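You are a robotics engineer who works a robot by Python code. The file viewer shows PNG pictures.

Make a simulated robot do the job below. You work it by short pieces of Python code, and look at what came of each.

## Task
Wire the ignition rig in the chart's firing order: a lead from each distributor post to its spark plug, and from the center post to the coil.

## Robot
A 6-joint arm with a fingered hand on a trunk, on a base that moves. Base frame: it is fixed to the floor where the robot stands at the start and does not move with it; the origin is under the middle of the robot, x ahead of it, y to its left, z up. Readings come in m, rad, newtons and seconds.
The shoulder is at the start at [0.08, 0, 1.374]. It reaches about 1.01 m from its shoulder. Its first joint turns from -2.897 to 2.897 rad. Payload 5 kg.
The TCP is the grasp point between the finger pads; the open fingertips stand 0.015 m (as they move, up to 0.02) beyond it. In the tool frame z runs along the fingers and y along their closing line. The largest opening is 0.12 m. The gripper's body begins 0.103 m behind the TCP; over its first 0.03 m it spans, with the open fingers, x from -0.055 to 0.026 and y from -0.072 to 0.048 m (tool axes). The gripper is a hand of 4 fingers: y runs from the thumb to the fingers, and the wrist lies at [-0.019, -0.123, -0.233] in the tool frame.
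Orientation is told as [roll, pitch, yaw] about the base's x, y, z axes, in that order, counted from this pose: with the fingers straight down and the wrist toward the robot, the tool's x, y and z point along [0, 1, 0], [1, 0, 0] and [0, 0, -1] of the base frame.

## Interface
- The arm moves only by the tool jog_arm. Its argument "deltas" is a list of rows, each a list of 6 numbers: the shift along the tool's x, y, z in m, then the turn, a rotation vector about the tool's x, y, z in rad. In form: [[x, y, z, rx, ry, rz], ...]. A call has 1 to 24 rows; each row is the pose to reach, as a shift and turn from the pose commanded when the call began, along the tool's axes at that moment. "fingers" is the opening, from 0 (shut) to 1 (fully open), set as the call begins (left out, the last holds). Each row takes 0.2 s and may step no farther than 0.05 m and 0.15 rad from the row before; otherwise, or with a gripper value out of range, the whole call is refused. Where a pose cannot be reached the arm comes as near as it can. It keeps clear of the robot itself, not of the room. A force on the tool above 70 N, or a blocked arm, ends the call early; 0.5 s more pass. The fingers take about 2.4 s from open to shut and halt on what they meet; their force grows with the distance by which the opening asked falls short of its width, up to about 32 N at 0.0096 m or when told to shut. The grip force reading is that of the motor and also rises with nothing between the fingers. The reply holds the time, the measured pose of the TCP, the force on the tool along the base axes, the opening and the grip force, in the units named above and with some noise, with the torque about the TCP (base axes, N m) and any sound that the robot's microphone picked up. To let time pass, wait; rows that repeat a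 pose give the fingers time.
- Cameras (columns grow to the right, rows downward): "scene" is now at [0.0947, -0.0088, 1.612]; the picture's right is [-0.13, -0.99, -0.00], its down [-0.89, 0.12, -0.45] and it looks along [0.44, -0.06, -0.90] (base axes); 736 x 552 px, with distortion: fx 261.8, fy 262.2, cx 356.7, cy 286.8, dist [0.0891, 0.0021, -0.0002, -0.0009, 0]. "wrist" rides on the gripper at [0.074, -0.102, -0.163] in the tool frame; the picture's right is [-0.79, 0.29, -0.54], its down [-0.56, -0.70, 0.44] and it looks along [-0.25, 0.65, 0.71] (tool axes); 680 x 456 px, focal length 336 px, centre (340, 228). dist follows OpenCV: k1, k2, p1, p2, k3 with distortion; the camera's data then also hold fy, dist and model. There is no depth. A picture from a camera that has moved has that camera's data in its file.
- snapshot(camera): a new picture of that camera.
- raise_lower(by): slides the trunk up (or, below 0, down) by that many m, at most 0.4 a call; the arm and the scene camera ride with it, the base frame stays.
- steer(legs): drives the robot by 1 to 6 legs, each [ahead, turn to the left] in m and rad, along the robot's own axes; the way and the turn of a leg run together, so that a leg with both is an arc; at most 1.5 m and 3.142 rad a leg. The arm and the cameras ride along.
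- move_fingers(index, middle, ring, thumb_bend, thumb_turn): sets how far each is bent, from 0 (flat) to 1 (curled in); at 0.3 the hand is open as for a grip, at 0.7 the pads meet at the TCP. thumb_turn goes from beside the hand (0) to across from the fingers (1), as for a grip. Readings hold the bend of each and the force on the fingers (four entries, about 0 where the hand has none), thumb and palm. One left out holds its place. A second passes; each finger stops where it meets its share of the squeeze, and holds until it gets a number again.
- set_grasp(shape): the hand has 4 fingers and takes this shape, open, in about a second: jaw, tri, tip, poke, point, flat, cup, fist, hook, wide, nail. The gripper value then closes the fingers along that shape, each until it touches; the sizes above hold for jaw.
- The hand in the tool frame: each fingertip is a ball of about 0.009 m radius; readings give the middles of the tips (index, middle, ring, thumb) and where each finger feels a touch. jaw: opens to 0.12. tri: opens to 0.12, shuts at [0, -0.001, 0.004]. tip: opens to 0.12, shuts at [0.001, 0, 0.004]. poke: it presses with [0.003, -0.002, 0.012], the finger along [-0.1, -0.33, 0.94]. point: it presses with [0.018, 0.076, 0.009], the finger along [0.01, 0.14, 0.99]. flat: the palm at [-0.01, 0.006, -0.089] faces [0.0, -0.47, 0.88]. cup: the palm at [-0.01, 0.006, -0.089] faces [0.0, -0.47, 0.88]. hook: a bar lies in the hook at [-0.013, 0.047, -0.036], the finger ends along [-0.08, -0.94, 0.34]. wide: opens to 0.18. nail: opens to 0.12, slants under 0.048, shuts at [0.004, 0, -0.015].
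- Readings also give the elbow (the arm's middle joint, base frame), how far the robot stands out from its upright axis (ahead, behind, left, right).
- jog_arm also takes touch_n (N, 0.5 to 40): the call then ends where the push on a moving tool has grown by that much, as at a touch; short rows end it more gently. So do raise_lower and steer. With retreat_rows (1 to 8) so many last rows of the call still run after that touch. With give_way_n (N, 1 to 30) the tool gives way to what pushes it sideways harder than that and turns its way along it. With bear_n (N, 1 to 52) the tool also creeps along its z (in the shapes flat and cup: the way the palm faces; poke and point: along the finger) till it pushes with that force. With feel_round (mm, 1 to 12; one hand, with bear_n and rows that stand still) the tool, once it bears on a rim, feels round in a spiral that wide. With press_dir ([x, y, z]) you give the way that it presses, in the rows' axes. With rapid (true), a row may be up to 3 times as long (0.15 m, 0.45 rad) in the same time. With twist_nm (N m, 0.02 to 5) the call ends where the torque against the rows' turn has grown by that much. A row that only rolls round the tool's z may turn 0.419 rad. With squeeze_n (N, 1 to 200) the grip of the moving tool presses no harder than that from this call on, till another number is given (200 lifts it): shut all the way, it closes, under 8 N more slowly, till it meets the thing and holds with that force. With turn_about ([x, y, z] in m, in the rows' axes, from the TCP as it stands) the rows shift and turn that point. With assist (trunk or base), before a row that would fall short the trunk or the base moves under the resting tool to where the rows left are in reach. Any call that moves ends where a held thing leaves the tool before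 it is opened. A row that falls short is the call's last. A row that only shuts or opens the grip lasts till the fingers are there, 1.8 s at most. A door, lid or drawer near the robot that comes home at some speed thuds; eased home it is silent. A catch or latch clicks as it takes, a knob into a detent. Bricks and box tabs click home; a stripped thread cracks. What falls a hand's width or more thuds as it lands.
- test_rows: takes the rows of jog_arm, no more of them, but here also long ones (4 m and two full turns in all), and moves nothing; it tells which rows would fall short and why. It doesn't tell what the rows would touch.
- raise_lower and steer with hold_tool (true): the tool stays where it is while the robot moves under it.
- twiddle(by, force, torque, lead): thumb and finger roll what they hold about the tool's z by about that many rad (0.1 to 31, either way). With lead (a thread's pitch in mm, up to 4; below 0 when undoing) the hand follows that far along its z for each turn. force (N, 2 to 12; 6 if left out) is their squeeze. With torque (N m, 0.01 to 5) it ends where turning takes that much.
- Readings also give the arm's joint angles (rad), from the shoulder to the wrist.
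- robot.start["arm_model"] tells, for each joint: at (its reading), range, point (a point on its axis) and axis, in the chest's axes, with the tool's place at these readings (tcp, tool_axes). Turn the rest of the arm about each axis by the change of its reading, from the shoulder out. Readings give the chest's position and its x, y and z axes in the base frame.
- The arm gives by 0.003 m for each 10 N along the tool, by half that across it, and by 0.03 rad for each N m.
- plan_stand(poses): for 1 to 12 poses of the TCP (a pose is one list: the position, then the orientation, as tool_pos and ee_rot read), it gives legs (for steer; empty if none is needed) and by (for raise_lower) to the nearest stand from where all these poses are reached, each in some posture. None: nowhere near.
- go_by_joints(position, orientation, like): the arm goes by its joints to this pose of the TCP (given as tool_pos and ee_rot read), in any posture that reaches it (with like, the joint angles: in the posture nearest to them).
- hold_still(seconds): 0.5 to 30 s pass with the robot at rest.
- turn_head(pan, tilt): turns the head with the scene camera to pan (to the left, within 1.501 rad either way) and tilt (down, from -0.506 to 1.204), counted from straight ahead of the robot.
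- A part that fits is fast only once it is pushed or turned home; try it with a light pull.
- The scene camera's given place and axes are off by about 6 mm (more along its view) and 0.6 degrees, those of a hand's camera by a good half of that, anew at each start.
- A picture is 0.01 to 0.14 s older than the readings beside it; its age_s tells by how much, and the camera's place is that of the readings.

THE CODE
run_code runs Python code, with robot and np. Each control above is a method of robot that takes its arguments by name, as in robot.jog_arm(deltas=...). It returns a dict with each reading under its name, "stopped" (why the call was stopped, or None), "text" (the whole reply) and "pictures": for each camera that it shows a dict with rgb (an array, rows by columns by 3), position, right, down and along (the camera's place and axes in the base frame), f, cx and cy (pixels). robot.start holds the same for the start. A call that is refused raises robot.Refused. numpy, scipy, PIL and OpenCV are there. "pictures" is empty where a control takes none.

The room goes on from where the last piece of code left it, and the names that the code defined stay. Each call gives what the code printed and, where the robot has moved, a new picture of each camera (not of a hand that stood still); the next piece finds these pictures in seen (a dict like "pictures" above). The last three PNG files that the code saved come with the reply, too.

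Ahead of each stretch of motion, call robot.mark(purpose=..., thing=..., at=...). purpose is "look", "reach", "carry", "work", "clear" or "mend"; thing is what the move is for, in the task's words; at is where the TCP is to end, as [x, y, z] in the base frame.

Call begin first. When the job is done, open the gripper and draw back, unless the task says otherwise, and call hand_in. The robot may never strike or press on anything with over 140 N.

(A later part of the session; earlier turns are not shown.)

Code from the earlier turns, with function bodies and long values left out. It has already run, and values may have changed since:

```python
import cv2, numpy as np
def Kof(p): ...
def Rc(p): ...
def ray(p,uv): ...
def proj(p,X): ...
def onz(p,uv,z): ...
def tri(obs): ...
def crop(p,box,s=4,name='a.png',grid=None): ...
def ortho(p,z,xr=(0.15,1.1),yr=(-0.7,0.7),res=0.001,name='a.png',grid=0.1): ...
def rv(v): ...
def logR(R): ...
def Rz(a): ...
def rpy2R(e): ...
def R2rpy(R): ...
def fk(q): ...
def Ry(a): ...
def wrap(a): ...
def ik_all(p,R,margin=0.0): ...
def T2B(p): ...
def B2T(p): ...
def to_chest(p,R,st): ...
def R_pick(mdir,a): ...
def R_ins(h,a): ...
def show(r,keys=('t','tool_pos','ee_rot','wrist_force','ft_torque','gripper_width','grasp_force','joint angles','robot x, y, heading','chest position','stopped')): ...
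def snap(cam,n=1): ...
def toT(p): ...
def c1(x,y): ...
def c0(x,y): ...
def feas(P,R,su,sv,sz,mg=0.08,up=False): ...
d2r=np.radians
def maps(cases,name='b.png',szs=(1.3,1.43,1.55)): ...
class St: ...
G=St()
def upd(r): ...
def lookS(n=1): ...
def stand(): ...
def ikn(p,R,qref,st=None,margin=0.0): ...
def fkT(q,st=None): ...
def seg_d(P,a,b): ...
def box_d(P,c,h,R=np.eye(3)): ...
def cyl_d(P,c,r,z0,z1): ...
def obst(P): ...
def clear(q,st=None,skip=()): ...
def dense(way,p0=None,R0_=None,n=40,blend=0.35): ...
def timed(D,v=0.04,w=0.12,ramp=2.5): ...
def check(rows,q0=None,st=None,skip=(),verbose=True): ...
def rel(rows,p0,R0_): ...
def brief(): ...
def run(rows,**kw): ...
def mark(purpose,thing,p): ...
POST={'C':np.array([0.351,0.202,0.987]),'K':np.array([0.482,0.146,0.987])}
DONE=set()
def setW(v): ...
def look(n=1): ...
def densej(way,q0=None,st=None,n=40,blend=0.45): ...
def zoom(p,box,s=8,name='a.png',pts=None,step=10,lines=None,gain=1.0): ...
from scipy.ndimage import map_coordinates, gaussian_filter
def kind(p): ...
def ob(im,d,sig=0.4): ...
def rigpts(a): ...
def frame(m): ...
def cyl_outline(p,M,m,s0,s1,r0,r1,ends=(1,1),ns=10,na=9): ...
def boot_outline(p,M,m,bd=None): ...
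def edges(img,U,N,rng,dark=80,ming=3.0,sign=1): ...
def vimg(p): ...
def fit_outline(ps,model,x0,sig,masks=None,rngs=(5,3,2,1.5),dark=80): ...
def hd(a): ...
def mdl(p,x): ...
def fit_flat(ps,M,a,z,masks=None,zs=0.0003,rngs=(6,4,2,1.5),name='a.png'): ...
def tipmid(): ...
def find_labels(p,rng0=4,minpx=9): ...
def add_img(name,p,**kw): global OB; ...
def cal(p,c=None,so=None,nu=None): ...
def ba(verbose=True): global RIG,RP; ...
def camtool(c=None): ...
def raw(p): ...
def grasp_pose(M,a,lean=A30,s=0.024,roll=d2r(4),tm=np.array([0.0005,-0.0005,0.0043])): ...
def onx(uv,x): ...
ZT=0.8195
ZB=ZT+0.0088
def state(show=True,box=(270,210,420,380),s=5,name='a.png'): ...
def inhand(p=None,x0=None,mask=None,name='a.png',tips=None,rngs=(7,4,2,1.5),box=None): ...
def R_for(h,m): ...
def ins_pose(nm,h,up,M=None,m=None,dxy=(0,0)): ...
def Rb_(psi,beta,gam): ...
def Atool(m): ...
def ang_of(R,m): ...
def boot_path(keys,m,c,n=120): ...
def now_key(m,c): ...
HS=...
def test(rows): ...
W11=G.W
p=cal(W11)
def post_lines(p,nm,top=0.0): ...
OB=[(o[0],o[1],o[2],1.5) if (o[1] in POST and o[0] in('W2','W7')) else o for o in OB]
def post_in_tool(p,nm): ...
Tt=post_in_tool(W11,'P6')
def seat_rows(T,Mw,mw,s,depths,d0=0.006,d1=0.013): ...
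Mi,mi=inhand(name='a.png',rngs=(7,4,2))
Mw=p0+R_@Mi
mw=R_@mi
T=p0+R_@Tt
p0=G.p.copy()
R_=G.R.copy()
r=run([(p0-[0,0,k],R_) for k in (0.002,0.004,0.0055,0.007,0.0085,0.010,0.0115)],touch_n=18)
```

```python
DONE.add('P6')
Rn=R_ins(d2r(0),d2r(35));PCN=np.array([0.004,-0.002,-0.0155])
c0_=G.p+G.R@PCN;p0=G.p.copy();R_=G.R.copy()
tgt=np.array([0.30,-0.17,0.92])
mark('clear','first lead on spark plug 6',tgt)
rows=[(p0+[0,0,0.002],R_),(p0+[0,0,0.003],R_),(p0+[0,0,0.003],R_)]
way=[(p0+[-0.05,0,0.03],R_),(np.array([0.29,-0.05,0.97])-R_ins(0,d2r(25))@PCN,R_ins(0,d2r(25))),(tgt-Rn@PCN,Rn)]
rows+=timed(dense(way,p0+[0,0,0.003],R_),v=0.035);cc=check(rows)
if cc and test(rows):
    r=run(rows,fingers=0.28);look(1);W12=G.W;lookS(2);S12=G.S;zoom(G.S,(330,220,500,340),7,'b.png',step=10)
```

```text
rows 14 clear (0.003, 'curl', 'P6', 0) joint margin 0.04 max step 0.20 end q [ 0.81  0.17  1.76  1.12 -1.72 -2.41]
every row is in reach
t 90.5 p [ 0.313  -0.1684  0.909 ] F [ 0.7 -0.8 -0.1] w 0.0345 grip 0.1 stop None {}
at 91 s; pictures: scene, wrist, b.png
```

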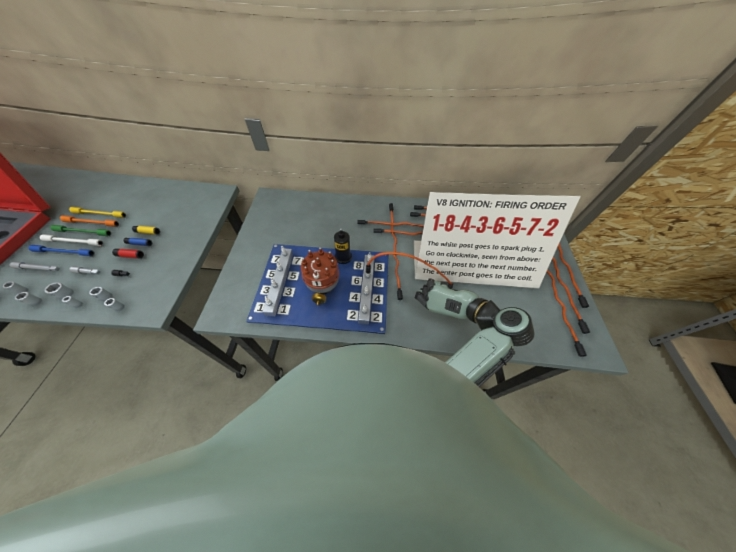

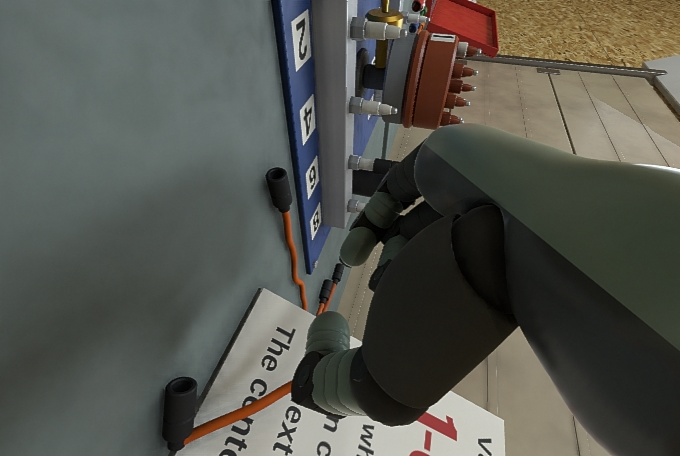

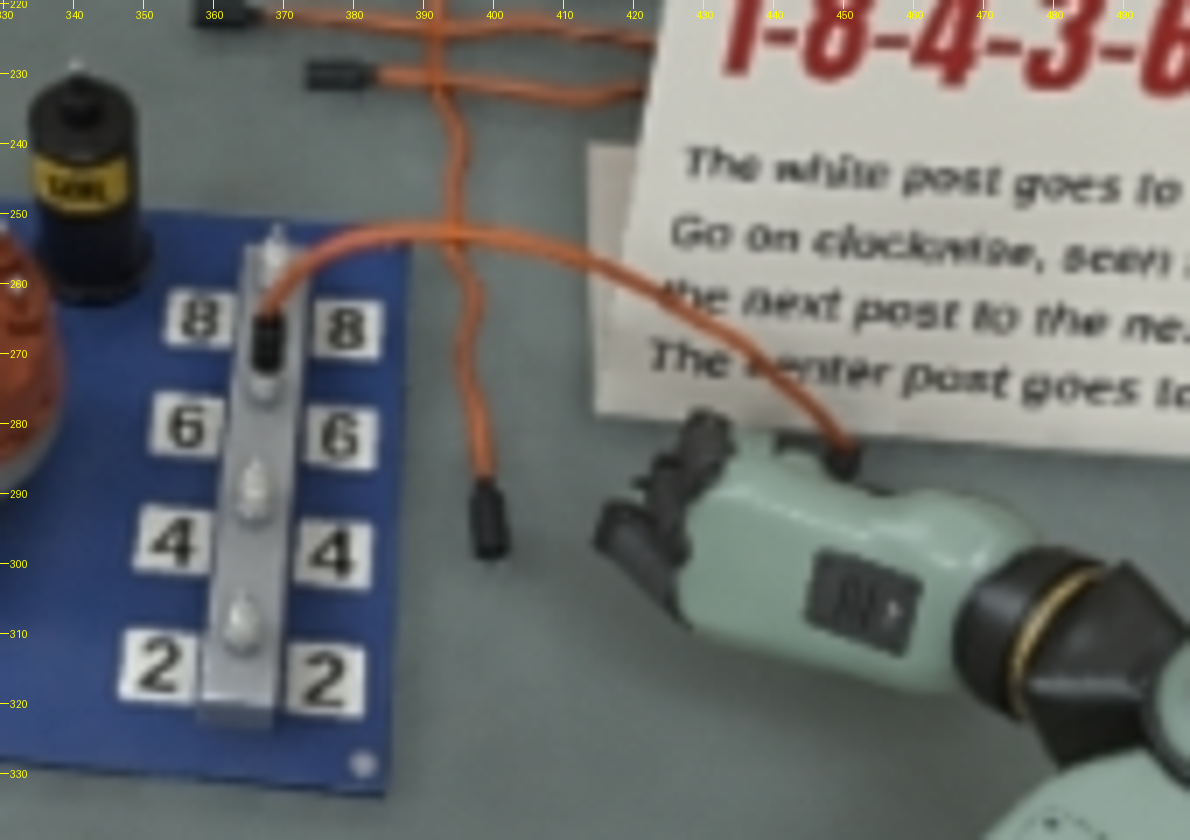

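```python
add_img('W12',W12);p=cal(W12)
zoom(W12,(130,330,330,456),6,'a.png',gain=1.5)
Mo=onz(p,(181,386),ZB);Ne=onz(p,(176,444),ZB);print(Mo,Ne,np.linalg.norm(Mo-Ne))
M,a=fit_flat([p],Mo,np.arctan2(*(Mo-Ne)[[1,0]]),ZB,zs=0.003,name='b.png')
print(proj(cal(S12),np.array([M,M-hd(a)*0.043])))
```

```text
W12 8 label corners ['2R', '4R', '6R', '8R']
[ 0.3621 -0.2261  0.8283] [ 0.3964 -0.2515  0.8283] 0.042739100549920105
boot [ 0.358  -0.2266  2.5056  0.8304] deg 143.6 sd [0.001  0.0002 0.0066 0.0005] (44, 0.54)
[[445.674  291.5885]
 [452.2693 283.8935]]
at 91 s; pictures: a.png, b.png
```

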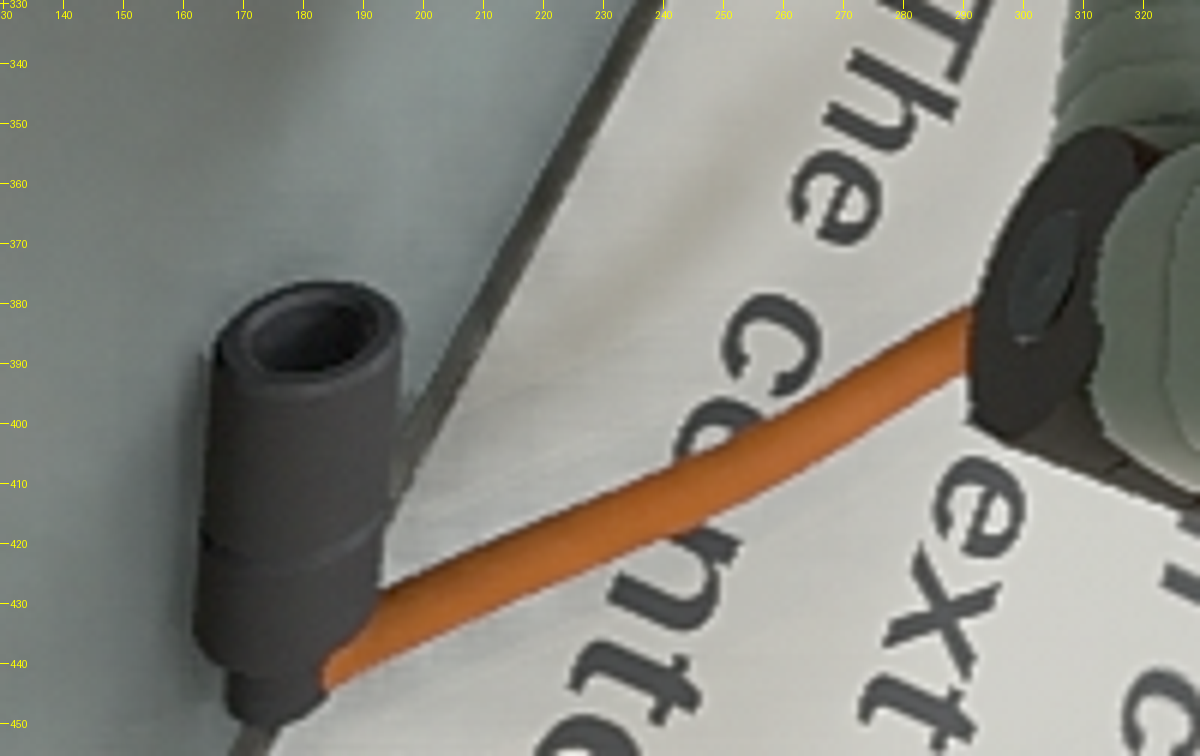

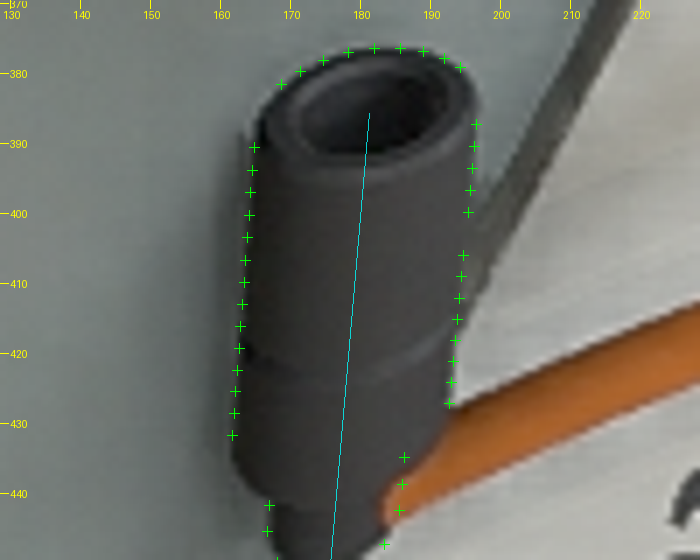

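```python
def orange(p):
    a=p['rgb'].astype(float);return gaussian_filter(np.clip(a[...,0]-a[...,2]-0.3*np.abs(a[...,1]-0.5*a[...,0]),0,None),0.7)
def on_cable(pw,uv,ps,rng=(0.08,0.5)):
    o,v=ray(pw,uv);t=np.arange(*rng,0.0005);X=o+t[:,None]*v;U=proj(ps,X);sc=map_coordinates(orange(ps),[U[:,1],U[:,0]],order=1)*(X[:,2]>ZT)
    i=sc.argmax();w=np.where((np.abs(t-t[i])<0.015)&(sc>0.6*sc[i]),sc,0);return (X*w[:,None]).sum(0)/w.sum(),sc[i]
ps=cal(S12);pw=cal(W12)
for uv in [(195,433.5),(220,422.5),(245,412),(270,399),(290,387)]: print(uv,on_cable(pw,uv,ps,(0.15,0.3)))
print('chart foot',[onz(pw,uv,ZT) for uv in [(235,330),(208,386),(169,452),(259,289)]])
print('neck',M-hd(a)*0.0425)
# arch, assumed in the upright plane through plug and neck
N_=M-hd(a)*0.0425;n=np.cross(N_-POST['P6'],[0,0,1])
for uv in [(367.5,264),(370,259.5),(376,255),(385,252.5),(395,252.7),(410,256.5),(425,263),(437,271),(447,279.5)]:
    o,v=ray(ps,uv);print(uv,o+v*((N_-o)@n)/(v@n))
```

```text
(195, 433.5) (array([ 0.3977, -0.2428,  0.8362]), np.float64(33.71188424315484))
(220, 422.5) (array([ 0.3877, -0.2337,  0.8524]), np.float64(40.3024187275608))
(245, 412) (array([ 0.3789, -0.2252,  0.8679]), np.float64(41.924843814603))
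(270, 399) (array([ 0.3908, -0.2109,  0.8768]), np.float64(49.581934192910204))
(290, 387) (array([ 0.3879, -0.2006,  0.8877]), np.float64(48.60883969825125))
chart foot [array([ 0.4117, -0.1642,  0.8195]), array([ 0.4172, -0.2098,  0.8195]), array([ 0.4119, -0.2559,  0.8195]), array([ 0.4153, -0.1189,  0.8195])]
neck [ 0.3922 -0.2519  0.8304]
(367.5, 264) [0.3774 0.0528 0.9326]
(370, 259.5) [0.3777 0.0454 0.957 ]
(376, 255) [0.3786 0.0273 0.9808]
(385, 252.5) [0.3799 0.0001 0.9943]
(395, 252.7) [ 0.3814 -0.0306  0.9948]
(410, 256.5) [ 0.3838 -0.0793  0.9784]
(425, 263) [ 0.3864 -0.1321  0.9476]
(437, 271) [ 0.3887 -0.1803  0.906 ]
(447, 279.5) [ 0.391  -0.2263  0.8577]
at 91 s; pictures: none, as the robot has not moved
```

```python
EXTRA={}
_ob=obst
def obst(P):
    o=_ob(P)
    o['chart']=box_d(P,(0.487,-0.33,0.952),(0.003,0.212,0.153),Ry(np.arctan2(0.147,0.265)))
    for k,(a_,b_,r_) in EXTRA.items(): o[k]=seg_d(P,a_,b_)-r_
    return o
EXTRA['boot']=(M,N_,0.009)
tdir=np.array([-0.03,0.68,0.73]);tdir/=np.linalg.norm(tdir)
def mlean(a): return np.array([np.cos(a),0,np.sin(a)])
HS0=list(HS);HS=HS0+[('tipI',(0.0035,0.021,-0.015),0.0105),('tipT',(0.0025,-0.022,-0.017),0.0115)]
for L in (0.03,0.045):
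  cpt=N_+tdir*L
  for be in (47,60,70):
    for ga in (-80,-60,-40):
      for le in (15,30):
        R=Rb_(d2r(-90),d2r(be),d2r(ga))@Atool(mlean(d2r(le))).T;q=ikn(cpt-R@PCN,R,G.q)
        if q is not None:
            c_=clear(q)
            if c_[0]>-0.001: print(L,be,ga,le,c_,q.round(2))
```

```text
0.03 47 -80 30 (0.003, 'idxD', 'table') [ 0.6   0.29  1.55  0.56 -1.46 -2.95]
0.03 60 -80 15 (0.004, 'idxP', 'table') [ 0.75  0.35  1.32 -2.16  1.5  -0.09]
0.03 60 -80 30 (0.009, 'idxD', 'table') [ 0.67  0.36  1.42  0.76 -1.53 -2.93]
0.03 60 -60 30 (0.001, 'idxD', 'boot') [ 0.66  0.56  1.16 -2.46  1.79  0.04]
0.03 70 -80 15 (0.01, 'idxD', 'boot') [ 0.78  0.4   1.19 -2.03  1.54 -0.07]
0.03 70 -80 30 (0.011, 'tipT', 'boot') [ 0.72  0.41  1.3   0.9  -1.57 -2.91]
0.03 70 -60 15 (0.002, 'idxD', 'boot') [ 0.76  0.66  0.79  0.99 -1.79  2.88]
0.03 70 -60 30 (0.005, 'idxD', 'boot') [ 0.7   0.63  0.98 -2.32  1.81  0.01]
0.045 47 -80 15 (0.008, 'idxP', 'table') [ 0.68  0.27  1.51 -2.34  1.45 -0.09]
0.045 47 -80 30 (0.014, 'idxD', 'table') [ 0.58  0.28  1.59  0.56 -1.48 -2.92]
0.045 47 -60 15 (0.008, 'idxD', 'boot') [ 0.66  0.47  1.31  0.71 -1.76  2.99]
0.045 47 -60 30 (0.011, 'idxD', 'boot') [ 0.57  0.47  1.4  -2.65  1.78  0.08]
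0.045 47 -40 15 (0.008, 'idxD', 'boot') [ 0.61  0.7   0.95  0.56 -1.95  2.84]
0.045 47 -40 30 (0.011, 'idxD', 'boot') [ 0.53  0.67  1.09 -2.77  1.96 -0.1 ]
0.045 60 -80 15 (0.015, 'idxP', 'table') [ 0.73  0.33  1.38 -2.16  1.51 -0.05]
0.045 60 -80 30 (0.02, 'idxD', 'table') [ 0.66  0.34  1.48  0.75 -1.55 -2.89]
0.045 60 -60 15 (0.013, 'idxD', 'boot') [ 0.72  0.55  1.1   0.89 -1.79  2.97]
0.045 60 -60 30 (0.016, 'idxD', 'boot') [ 0.64  0.54  1.23 -2.45  1.81  0.08]
0.045 60 -40 15 (0.01, 'idxD', 'boot') [ 0.67  0.85  0.58  0.7  -1.91  2.73]
0.045 60 -40 30 (0.013, 'idxD', 'boot') [ 0.6   0.77  0.84  0.55 -1.96  2.98]
0.045 70 -80 15 (0.022, 'idxP', 'table') [ 0.77  0.37  1.25 -2.03  1.55 -0.02]
0.045 70 -80 30 (0.023, 'tipT', 'boot') [ 0.7   0.39  1.36  0.89 -1.59 -2.87]
0.045 70 -60 15 (0.016, 'idxD', 'boot') [ 0.75  0.62  0.89  1.01 -1.81  2.94]
0.045 70 -60 30 (0.019, 'idxD', 'boot') [ 0.69  0.6   1.05 -2.31  1.83  0.06]
0.045 70 -40 30 (0.015, 'idxD', 'boot') [ 0.64  0.9   0.5   0.65 -1.9   2.88]
at 91 s; pictures: none, as the robot has not moved
```

```python
Rc_=Rb_(d2r(-90),d2r(64),d2r(-85))@Atool(mlean(d2r(30))).T;cpt=N_+tdir*0.04
pre=cpt+np.array([-0.035,0,0.015])
mark('reach','free end of first lead',cpt-Rc_@PCN)
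rows=timed(densej([(pre-Rc_@PCN,Rc_)]),v=0.03);cc=check(rows)
if cc and test(rows):
    r=run(rows,fingers=0.25);look(1);W13=G.W;add_img('W13',W13);p=raw(W13)
    zoom(p,(180,190,420,380),5,'a.png',pts=np.r_[proj(p,np.array([cpt,N_,M])),proj(p,G.p+G.tips[[0,3]]@G.R.T)],lines=[proj(p,np.array([N_,N_+tdir*0.1]))],gain=1.4)
```

```text
rows 7 clear (0.022, 'tipI', 'boot', 6) joint margin 0.17 max step 0.09 end q [ 0.72  0.26  1.6   0.82 -1.56 -2.83]
every row is in reach
t 92.3 p [ 0.3701 -0.2237  0.8686] F [-0.8  0.4 -0.3] w 0.0308 grip 0.1 stop None {}
W13 3 label corners ['4R', '7R']
at 92 s; pictures: scene, wrist, a.png
```

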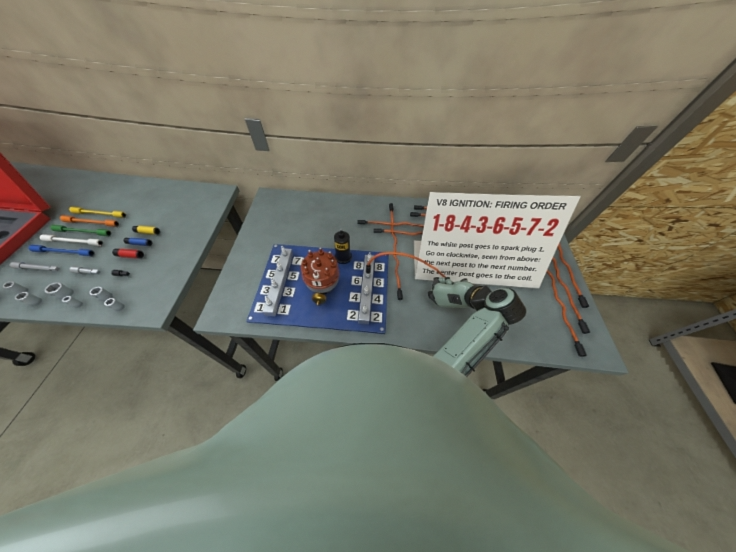

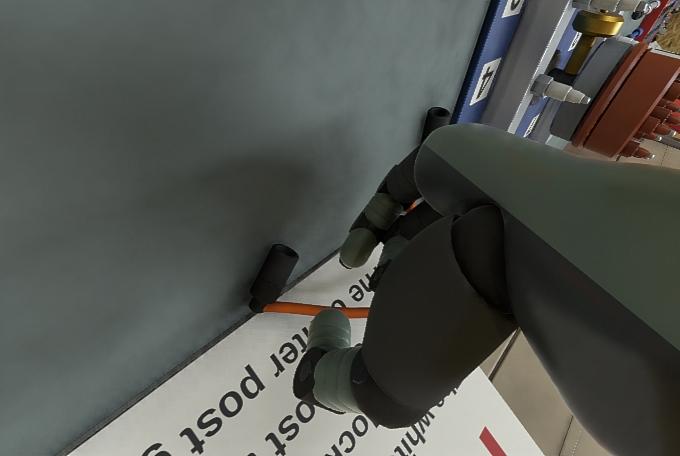

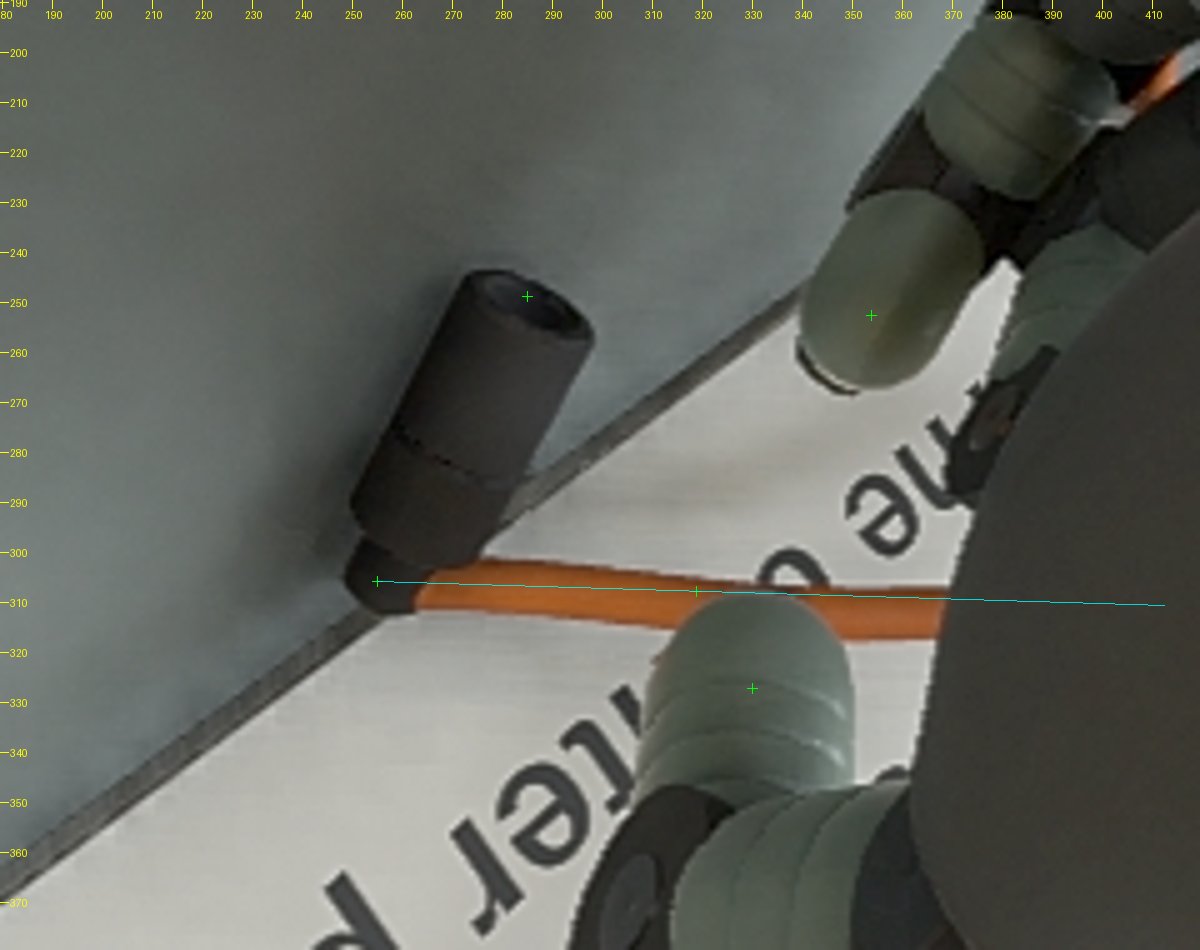

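```python
OB=[o for o in OB if o[0]!='W13']
p=raw(W13)
pts=[on_cable(p,uv,cal(W12),(0.15,0.28))[0] for uv in [(285,307),(300,308.3),(315,310),(355,312)]];print(np.array(pts),cpt)
M2,a2=fit_flat([p,cal(W12)],M,a,ZB,zs=0.003,name=None);print(M2-hd(a2)*0.0425)
cp=(pts[2]+cpt+[0.001,-0.001,0])/2+[0.001,0,0];print(cp)
rows=timed(dense([(cp-Rc_@PCN,Rc_)]),v=0.015,ramp=1.5)
r=run(rows,touch_n=4);print(r['finger forces'])
r=run([(G.p,G.R)]*5,fingers=0.0,squeeze_n=14);state(True,box=(230,200,420,370))
```

```text
[[ 0.3923 -0.239   0.844 ]
 [ 0.3925 -0.2328  0.8511]
 [ 0.3933 -0.2264  0.8582]
 [ 0.3919 -0.2098  0.8775]] [ 0.391  -0.2246  0.8597]
boot [ 0.3603 -0.2261  2.5048  0.8299] deg 143.5 sd [0.0004 0.0002 0.009  0.0002] (89, 0.83)
[ 0.3944 -0.2514  0.8299]
[ 0.3937 -0.226   0.8589]
t 94.3 p [ 0.406  -0.2266  0.8535] F [0.5 1.  0.3] w 0.0308 grip 0.0 stop None {}
[0.0, 0.0, 0.0, 0.1, 0.0, 0.0]
t 97.0 p [ 0.406  -0.2265  0.8539] F [ 0.2 -0.5  0.1] w 0.0 grip 14.3 stop None {}
tips [ 0.0071  0.0076 -0.0146  0.0043 -0.0128 -0.0151] ff [0.1, 0.1, 0.0, 0.0, 0.0, 0.0] mean [0.01, -0.03, -0.03] tq [-0.01, 0.03, 0.01]
at 97 s; pictures: scene, wrist, a.png
```

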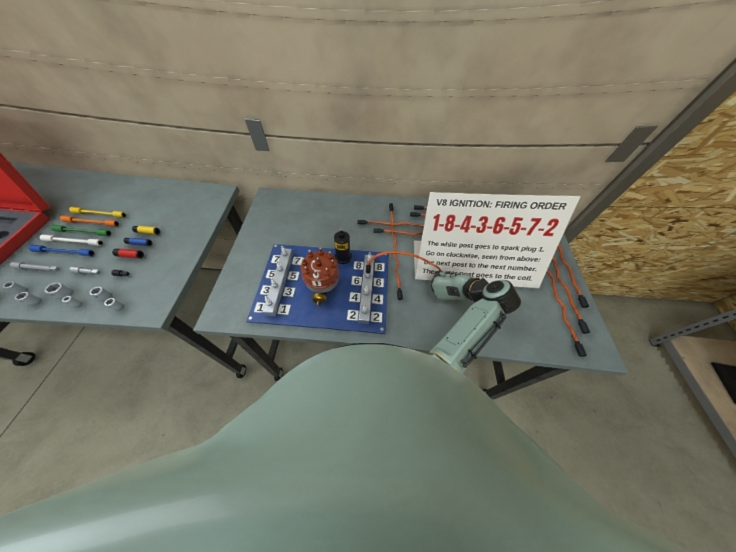

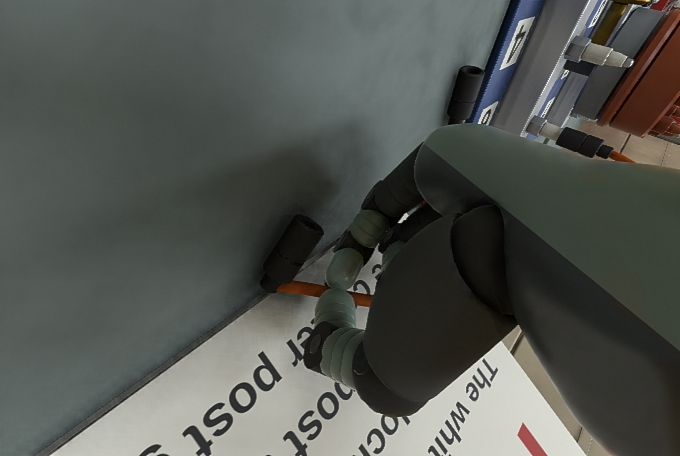

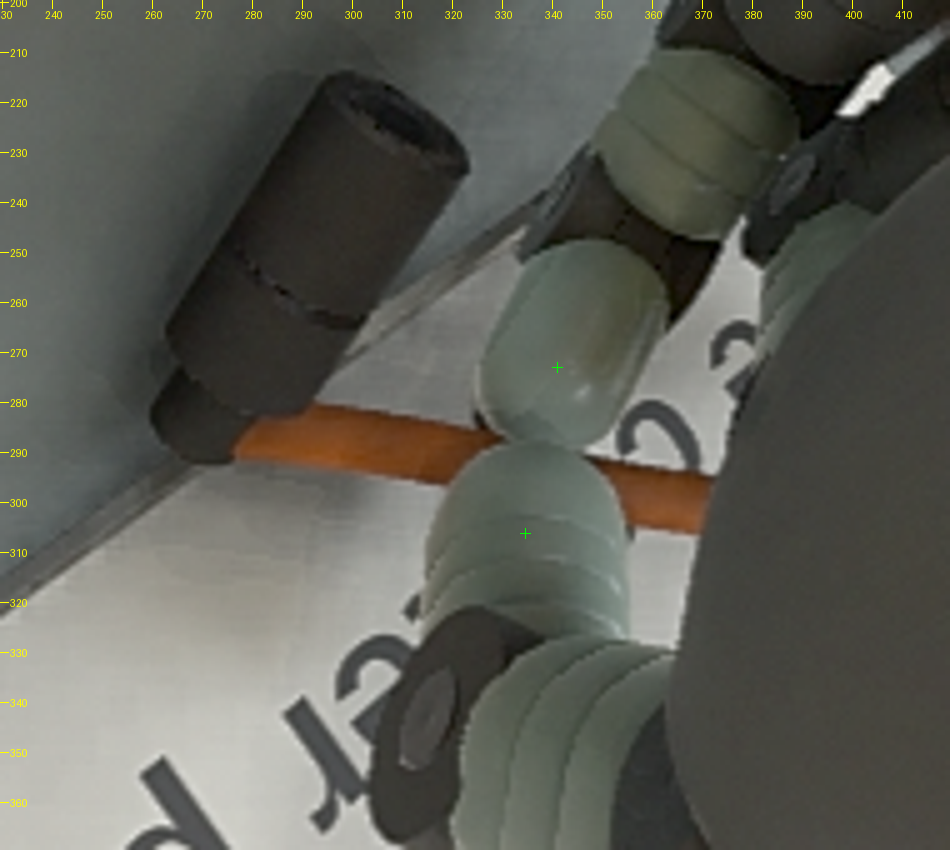

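```python
EXTRA.clear();M,a=M2,a2;M[2]=ZB
print('chart foot',[onz(raw(W13),uv,ZT) for uv in [(180,369),(250,315.5),(300,279),(335,252)]])
def nail_pose(M,a,lean,s,z=None,roll=0.5):
    R=rv(hd(a)*d2r(roll))@R_pick(a,d2r(lean));c=M-hd(a)*s;c[2]=ZT+0.0105 if z is None else z;return c-R@PCN,R
HS=[(h[0],(h[1][0],h[1][1]+(0.006 if h[0] in('idxD','idxP') else -0.006 if h[0]=='thD' else 0),h[1][2]),h[2]) for h in HS0]+[('tipI',(0.0035,0.023,-0.015),0.0095),('tipT',(0.0025,-0.024,-0.017),0.011)]
for le in (-30,-20,-10,0,10,20):
    p_,R=nail_pose(M,a,le,0.028);q=ikn(p_,R,G.q);print(le,None if q is None else (clear(q,skip=('table',)),clear(q),q.round(2)))
```

```text
chart foot [array([ 0.4199, -0.3023,  0.8195]), array([ 0.418 , -0.2504,  0.8195]), array([ 0.4184, -0.2035,  0.8195]), array([ 0.4168, -0.1639,  0.8195])]
-30 ((0.006, 'tipI', 'chart'), (0.001, 'tipI', 'table'), array([ 0.65,  0.34,  1.42,  0.67, -1.32, -1.79]))
-20 ((0.004, 'curl', 'chart'), (0.001, 'tipI', 'table'), array([ 0.65,  0.44,  1.3 ,  0.65, -1.44, -1.69]))
-10 ((-0.003, 'curl', 'chart'), (-0.003, 'curl', 'chart'), array([ 0.65,  0.55,  1.14,  0.64, -1.53, -1.62]))
0 ((-0.01, 'curl', 'chart'), (-0.01, 'curl', 'chart'), array([ 0.65,  0.68,  0.91,  0.64, -1.59, -1.57]))
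10 ((-0.013, 'curl', 'chart'), (-0.013, 'curl', 'chart'), array([ 0.65,  0.87,  0.51,  0.63, -1.57, -1.59]))
20 None
at 97 s; pictures: none, as the robot has not moved
```

```python
pg,Rg=nail_pose(M,a,-22,0.028)
mark('reach','free boot of first lead',pg)
rows=timed(densej([(G.p+[-0.035,0,0.025],G.R),(pg+[-0.006,0.004,0.026],Rg)]),v=0.03,w=0.12);cc=check(rows)
def mask_thumb(p):
    tu=proj(p,p['tp']+p['tR']@p['tips'][3])[0]
    return lambda U:(np.linalg.norm(U-tu,axis=1)>25)&(U[:,0]<358)&~((U[:,1]>tu[1])&(U[:,0]>tu[0]-26))
if cc and test(rows):
    r=run(rows,fingers=0.24);look(1);p=raw(G.W)
    M,a=fit_flat([p],M,a,ZB,masks=[mask_thumb(p)],zs=0.0002)
```

```text
rows 14 clear (0.019, 'idxD', 'table', 0) joint margin 0.26 max step 0.11 end q [ 0.65  0.41  1.43  0.65 -1.49 -1.66]
every row is in reach
t 100.3 p [ 0.3823 -0.2424  0.8408] F [-1.1  0.1 -0.1] w 0.0293 grip 0.1 stop None {}
boot [ 0.3617 -0.2246  2.3728  0.8283] deg 135.9 sd [0.0074 0.007  0.0219 0.0002] (15, 0.64)
at 100 s; pictures: scene, wrist, a.png
```

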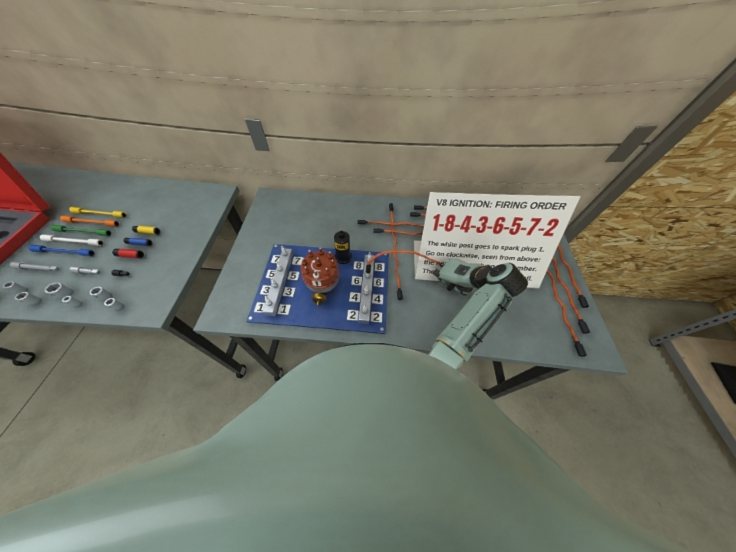

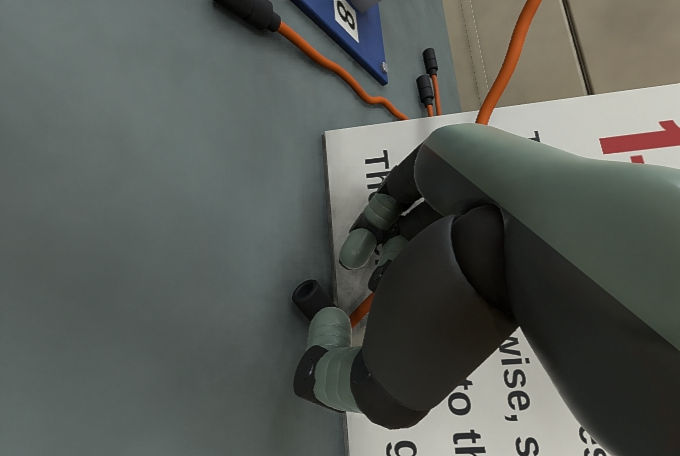

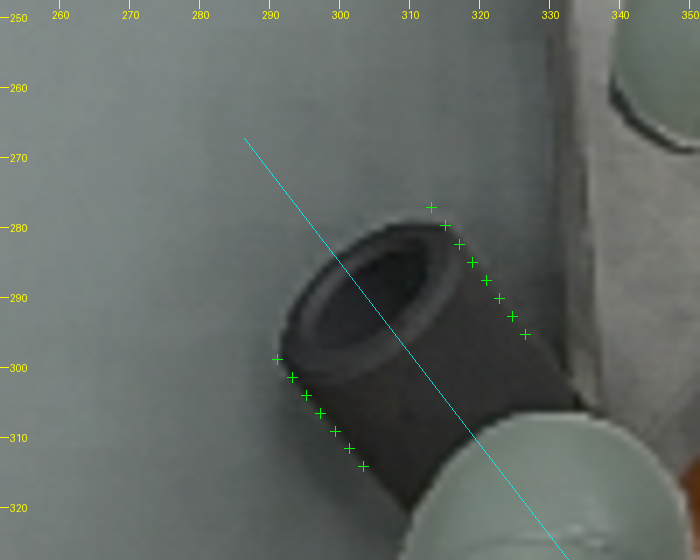

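```python
Mo=onz(p,(304,290),ZB);print(Mo,M2,np.degrees(a2),G.p+G.tips[[0,3]]@G.R.T)
M,a=fit_flat([p],Mo,a,ZB,masks=[mask_thumb(p)],zs=0.003)
print('neck',M-hd(a)*0.0425,'chart foot',[onz(p,uv,ZT) for uv in [(322.5,132),(328,215),(331,280),(343,440)]])
lookS(1);zoom(G.S,(400,240,520,320),8,'b.png')
```

```text
[ 0.3752 -0.2375  0.8283] [ 0.3603 -0.2261  0.8283] 143.51723140612845 [[ 0.3929 -0.2188  0.8537]
 [ 0.3645 -0.2577  0.8558]]
boot [ 0.3736 -0.2377  2.3976  0.8296] deg 137.4 sd [0.0013 0.0002 0.0215 0.0012] (23, 0.51)
neck [ 0.4049 -0.2665  0.8296] chart foot [array([ 0.4157, -0.1165,  0.8195]), array([ 0.4148, -0.1834,  0.8195]), array([ 0.4126, -0.2306,  0.8195]), array([ 0.4128, -0.3308,  0.8195])]
at 100 s; pictures: a.png, b.png
```

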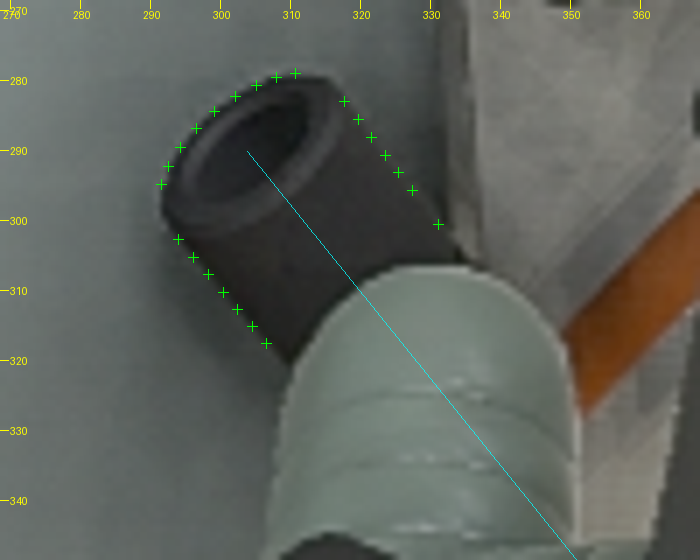

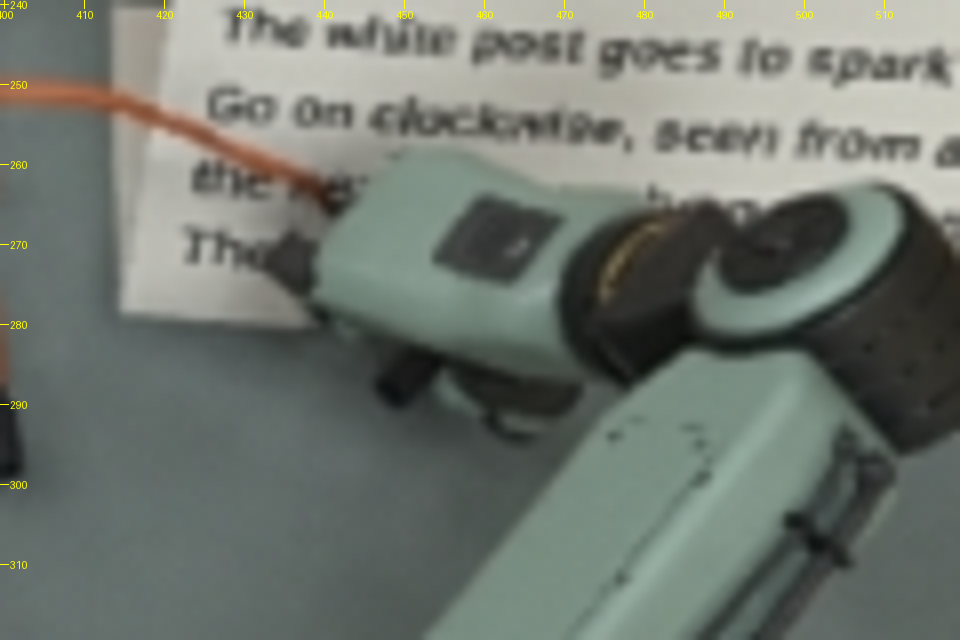

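```python
M[2]=ZB;M[:2]=(M[:2]+Mo[:2])/2
def descend_close(pg,Rg,sq=8,extra=0.0008):
    p0=G.p.copy();top=pg+[0,0,0.005];h=max(p0[2]-top[2],0.002)
    rows=timed(dense([(top+[0,0,min(0.014,h*0.6)],Rg),(top,Rg)]),v=0.005,w=0.04,ramp=0.8)+[(top-[0,0,0.0013*k],Rg) for k in range(1,7)]
    r=run(rows,touch_n=2.5);tw=G.p+G.tips[[0,3]]@G.R.T;print('tips over table',(tw[:,2]-ZT).round(4),r['finger forces'])
    if tw[:,2].mean()-ZT>0.0145: print('stopped high');return False
    r=run([(G.p-[0,0,extra],G.R)]*5,fingers=0.0,squeeze_n=sq);print('ff',r['finger forces'],'tips over table',((G.p+G.tips[[0,3]]@G.R.T)[:,2]-ZT).round(4));return True
pg,Rg=nail_pose(M,d2r(142),-22,0.0135);print(pg-G.p,clear(ikn(pg,Rg,G.q),skip=('table',)))
mark('reach','free boot of first lead',pg)
descend_close(pg,Rg);state(True,box=(250,210,420,360))
```

```text
[ 0.0082 -0.0067 -0.0244] (0.003, 'tipI', 'chart')
t 103.1 p [ 0.3911 -0.2498  0.8188] F [-0.3 -0.   0.2] w 0.0282 grip 0.0 stop stopped in row 11: the force on the tool changed by as much as was asked; the commanded pose now lies on the row's line, as far along as the tool got {'touch': [[-0.0027, 0.0466, -0.0191], None, None, None]}
tips over table [0.0109 0.0136] [0.6, 0.0, 0.0, 0.0, 0.1, 0.1]
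t 105.6 p [ 0.3912 -0.2503  0.8191] F [ 0.6 -0.6  3. ] w 0.0078 grip 7.7 stop None {'touch': [[0.0028, 0.006, -0.0059], None, None, [-0.0015, -0.01, -0.0094]]}
ff [8.7, 0.1, 0.0, 0.1, 6.3, 0.0] tips over table [0.0103 0.0135]
tips [ 0.0054  0.0117 -0.0139  0.003  -0.0177 -0.016 ] ff [8.7, 0.1, 0.0, 0.1, 6.3, 0.0] mean [-0.43, 0.47, 1.95] tq [0.06, -0.01, 0.0]
at 106 s; pictures: scene, wrist, a.png
```

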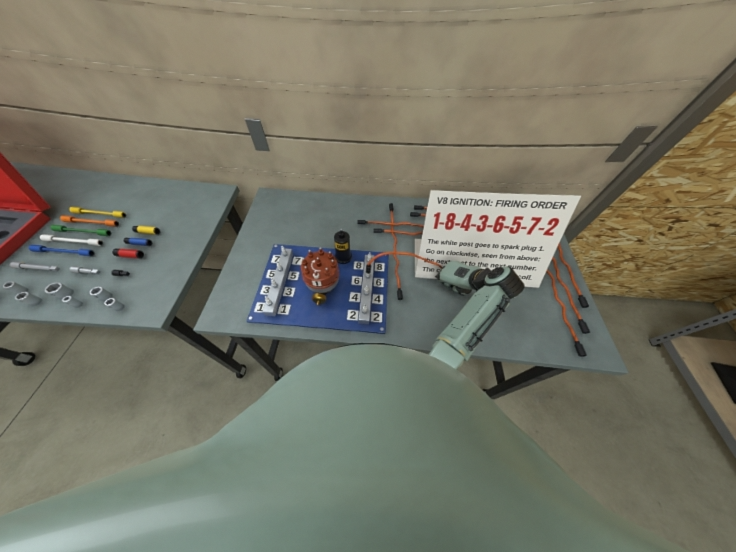

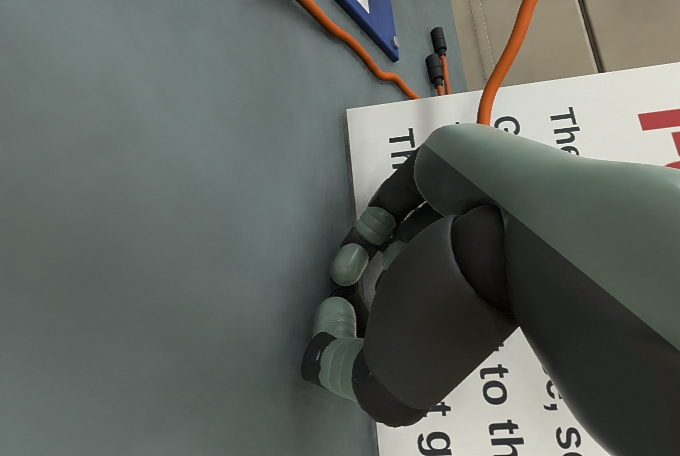

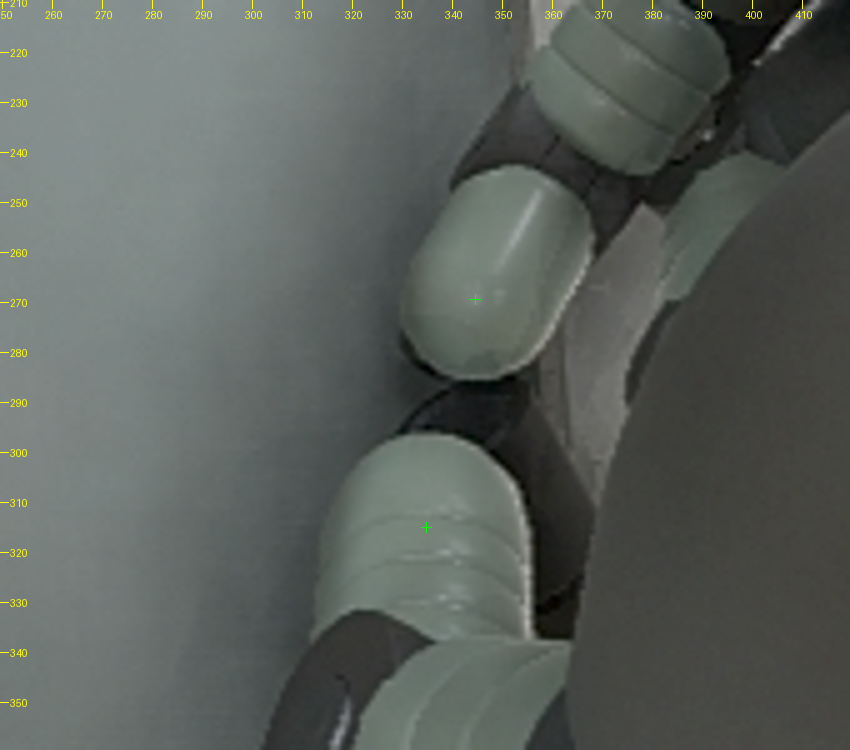

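```python
p=raw(G.W);print('chart foot',[onz(p,uv,ZT) for uv in [(346,109),(354,200),(374,450)]],'mouth',onz(p,(342,300),ZB))
p0=G.p.copy();R_=G.R.copy();d=hd(d2r(150))
mark('carry','free boot of first lead, away from the chart',p0+d*0.07)
rows=timed(dense([(p0+d*0.01+[0,0,0.002],R_),(p0+d*0.07+[0,0,0.003],R_)]),v=0.012,ramp=2)
r=run(rows);state(True,box=(250,210,420,360))
```

```text
chart foot [array([ 0.4311, -0.1108,  0.8195]), array([ 0.429 , -0.1834,  0.8195]), array([ 0.4222, -0.3414,  0.8195])] mouth [ 0.3919 -0.2517  0.8283]
t 107.5 p [ 0.3304 -0.2166  0.8215] F [ 0.5  0.7 -1.3] w 0.0071 grip 3.6 stop None {'touch': [[-0.0008, 0.005, -0.0067], None, None, [0.0014, -0.0103, -0.012]]}
tips [ 0.0054  0.0117 -0.0139  0.0031 -0.0168 -0.0177] ff [5.1, 0.1, 0.1, 0.1, 4.7, 0.0] mean None tq [0.01, -0.02, 0.0]
at 108 s; pictures: scene, wrist, a.png
```

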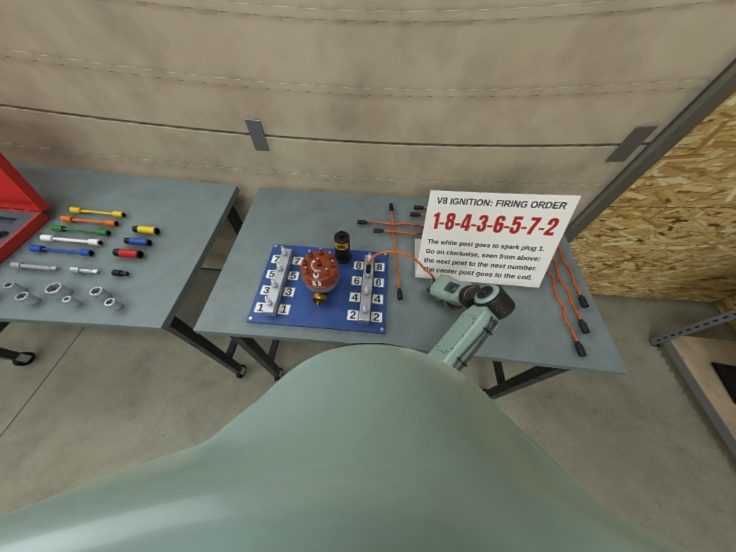

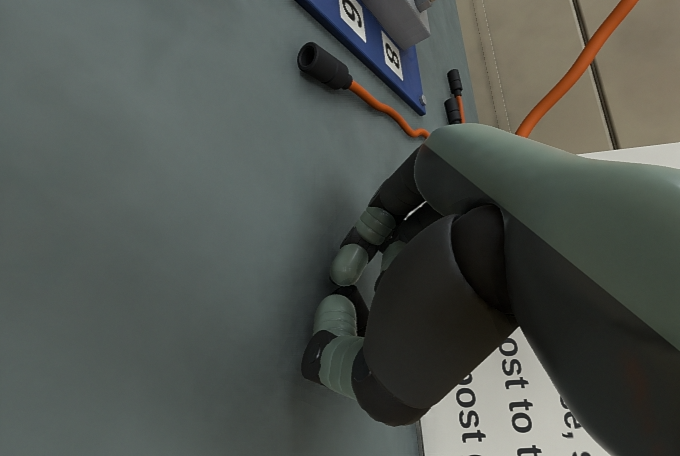

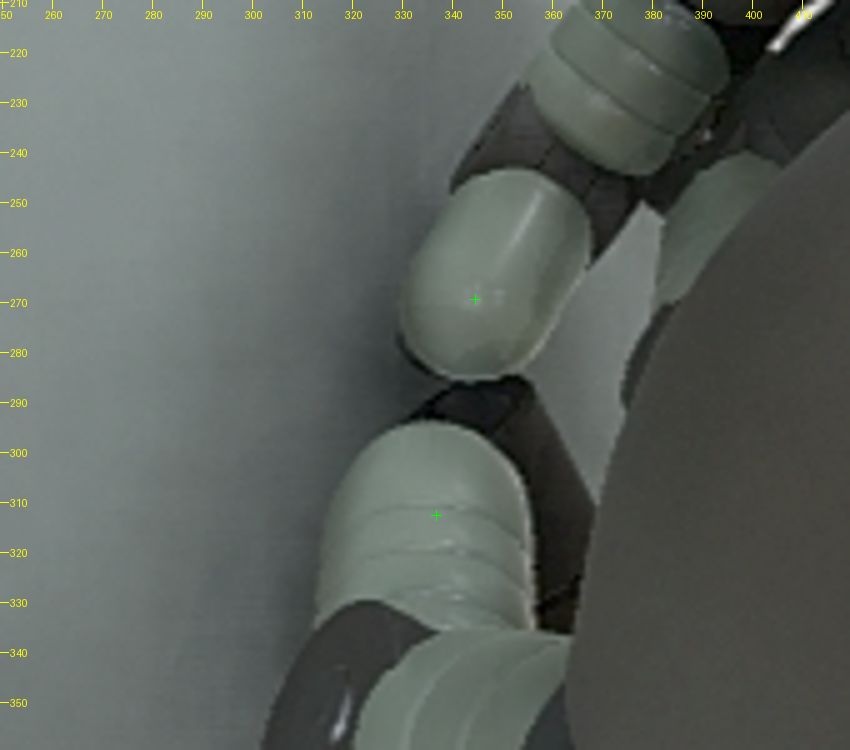

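```python
def obst(P):
    o=_ob(P)
    o['chart']=box_d(P,(0.497,-0.325,0.952),(0.008,0.215,0.153),Ry(np.arctan2(0.147,0.265)))
    for k,(a_,b_,r_) in EXTRA.items(): o[k]=seg_d(P,a_,b_)-r_
    return o
mo_t=G.R.T@(onz(raw(G.W),(342,300),ZB+0.002)-G.p);print(mo_t)
R1=Rz(d2r(-20))@G.R;p1=np.array([0.262,-0.192,0])-R1@mo_t;p1[2]=G.p[2]-0.0015
rows=timed(dense([(p1,R1)]),v=0.014,w=0.06,ramp=2);check(rows)
r=run(rows);print(r['finger forces'])
Mx=np.array([0.262,-0.192,ZB]);ax=d2r(120)
pg,Rg=nail_pose(Mx,ax,28,0.028);pre=pg-hd(ax)*0.055+[0,0,0.03]
p0=G.p.copy();R_=G.R.copy()
mid=nail_pose(Mx+[-0.06,-0.05,0],ax,5,0.028,z=ZT+0.055)
rows=[(p0,R_),(p0,R_)]+timed(dense([(p0+[-0.012,0,0.028],R_),mid,(pre,Rg)]),v=0.025,w=0.1);cc=check(rows)
mark('reach','free boot of first lead',pg)
if cc and test(rows):
    r=run(rows,fingers=0.27);look(1);lookS(1);zoom(G.S,(350,230,520,360),6,'b.png');zoom(G.W,(180,180,420,380),4,'a.png',gain=1.4)
```

```text
[-0.0009 -0.0041 -0.0101]
rows 8 clear (0.003, 'tipI', 'table', 3) joint margin 0.25 max step 0.06 end q [ 0.65 -0.    1.91  0.48 -1.36 -1.32]
t 109.6 p [ 0.2662 -0.1925  0.8195] F [-0.1  0.2  2. ] w 0.0049 grip 4.8 stop None {'touch': [[0.0022, 0.0056, -0.0045], None, None, [0.0011, -0.01, -0.0097]]}
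[8.9, 0.0, 0.0, 0.1, 7.3, 0.0]
rows 15 clear (0.003, 'tipI', 'table', 0) joint margin 0.14 max step 0.18 end q [ 0.82  0.69  0.88  0.75 -1.8  -1.09]
every row is in reach
t 113.5 p [ 0.3019 -0.2582  0.8445] F [ 0.2 -0.1  0.7] w 0.0338 grip 0.0 stop None {}
at 114 s; pictures: scene, wrist, b.png, a.png
```

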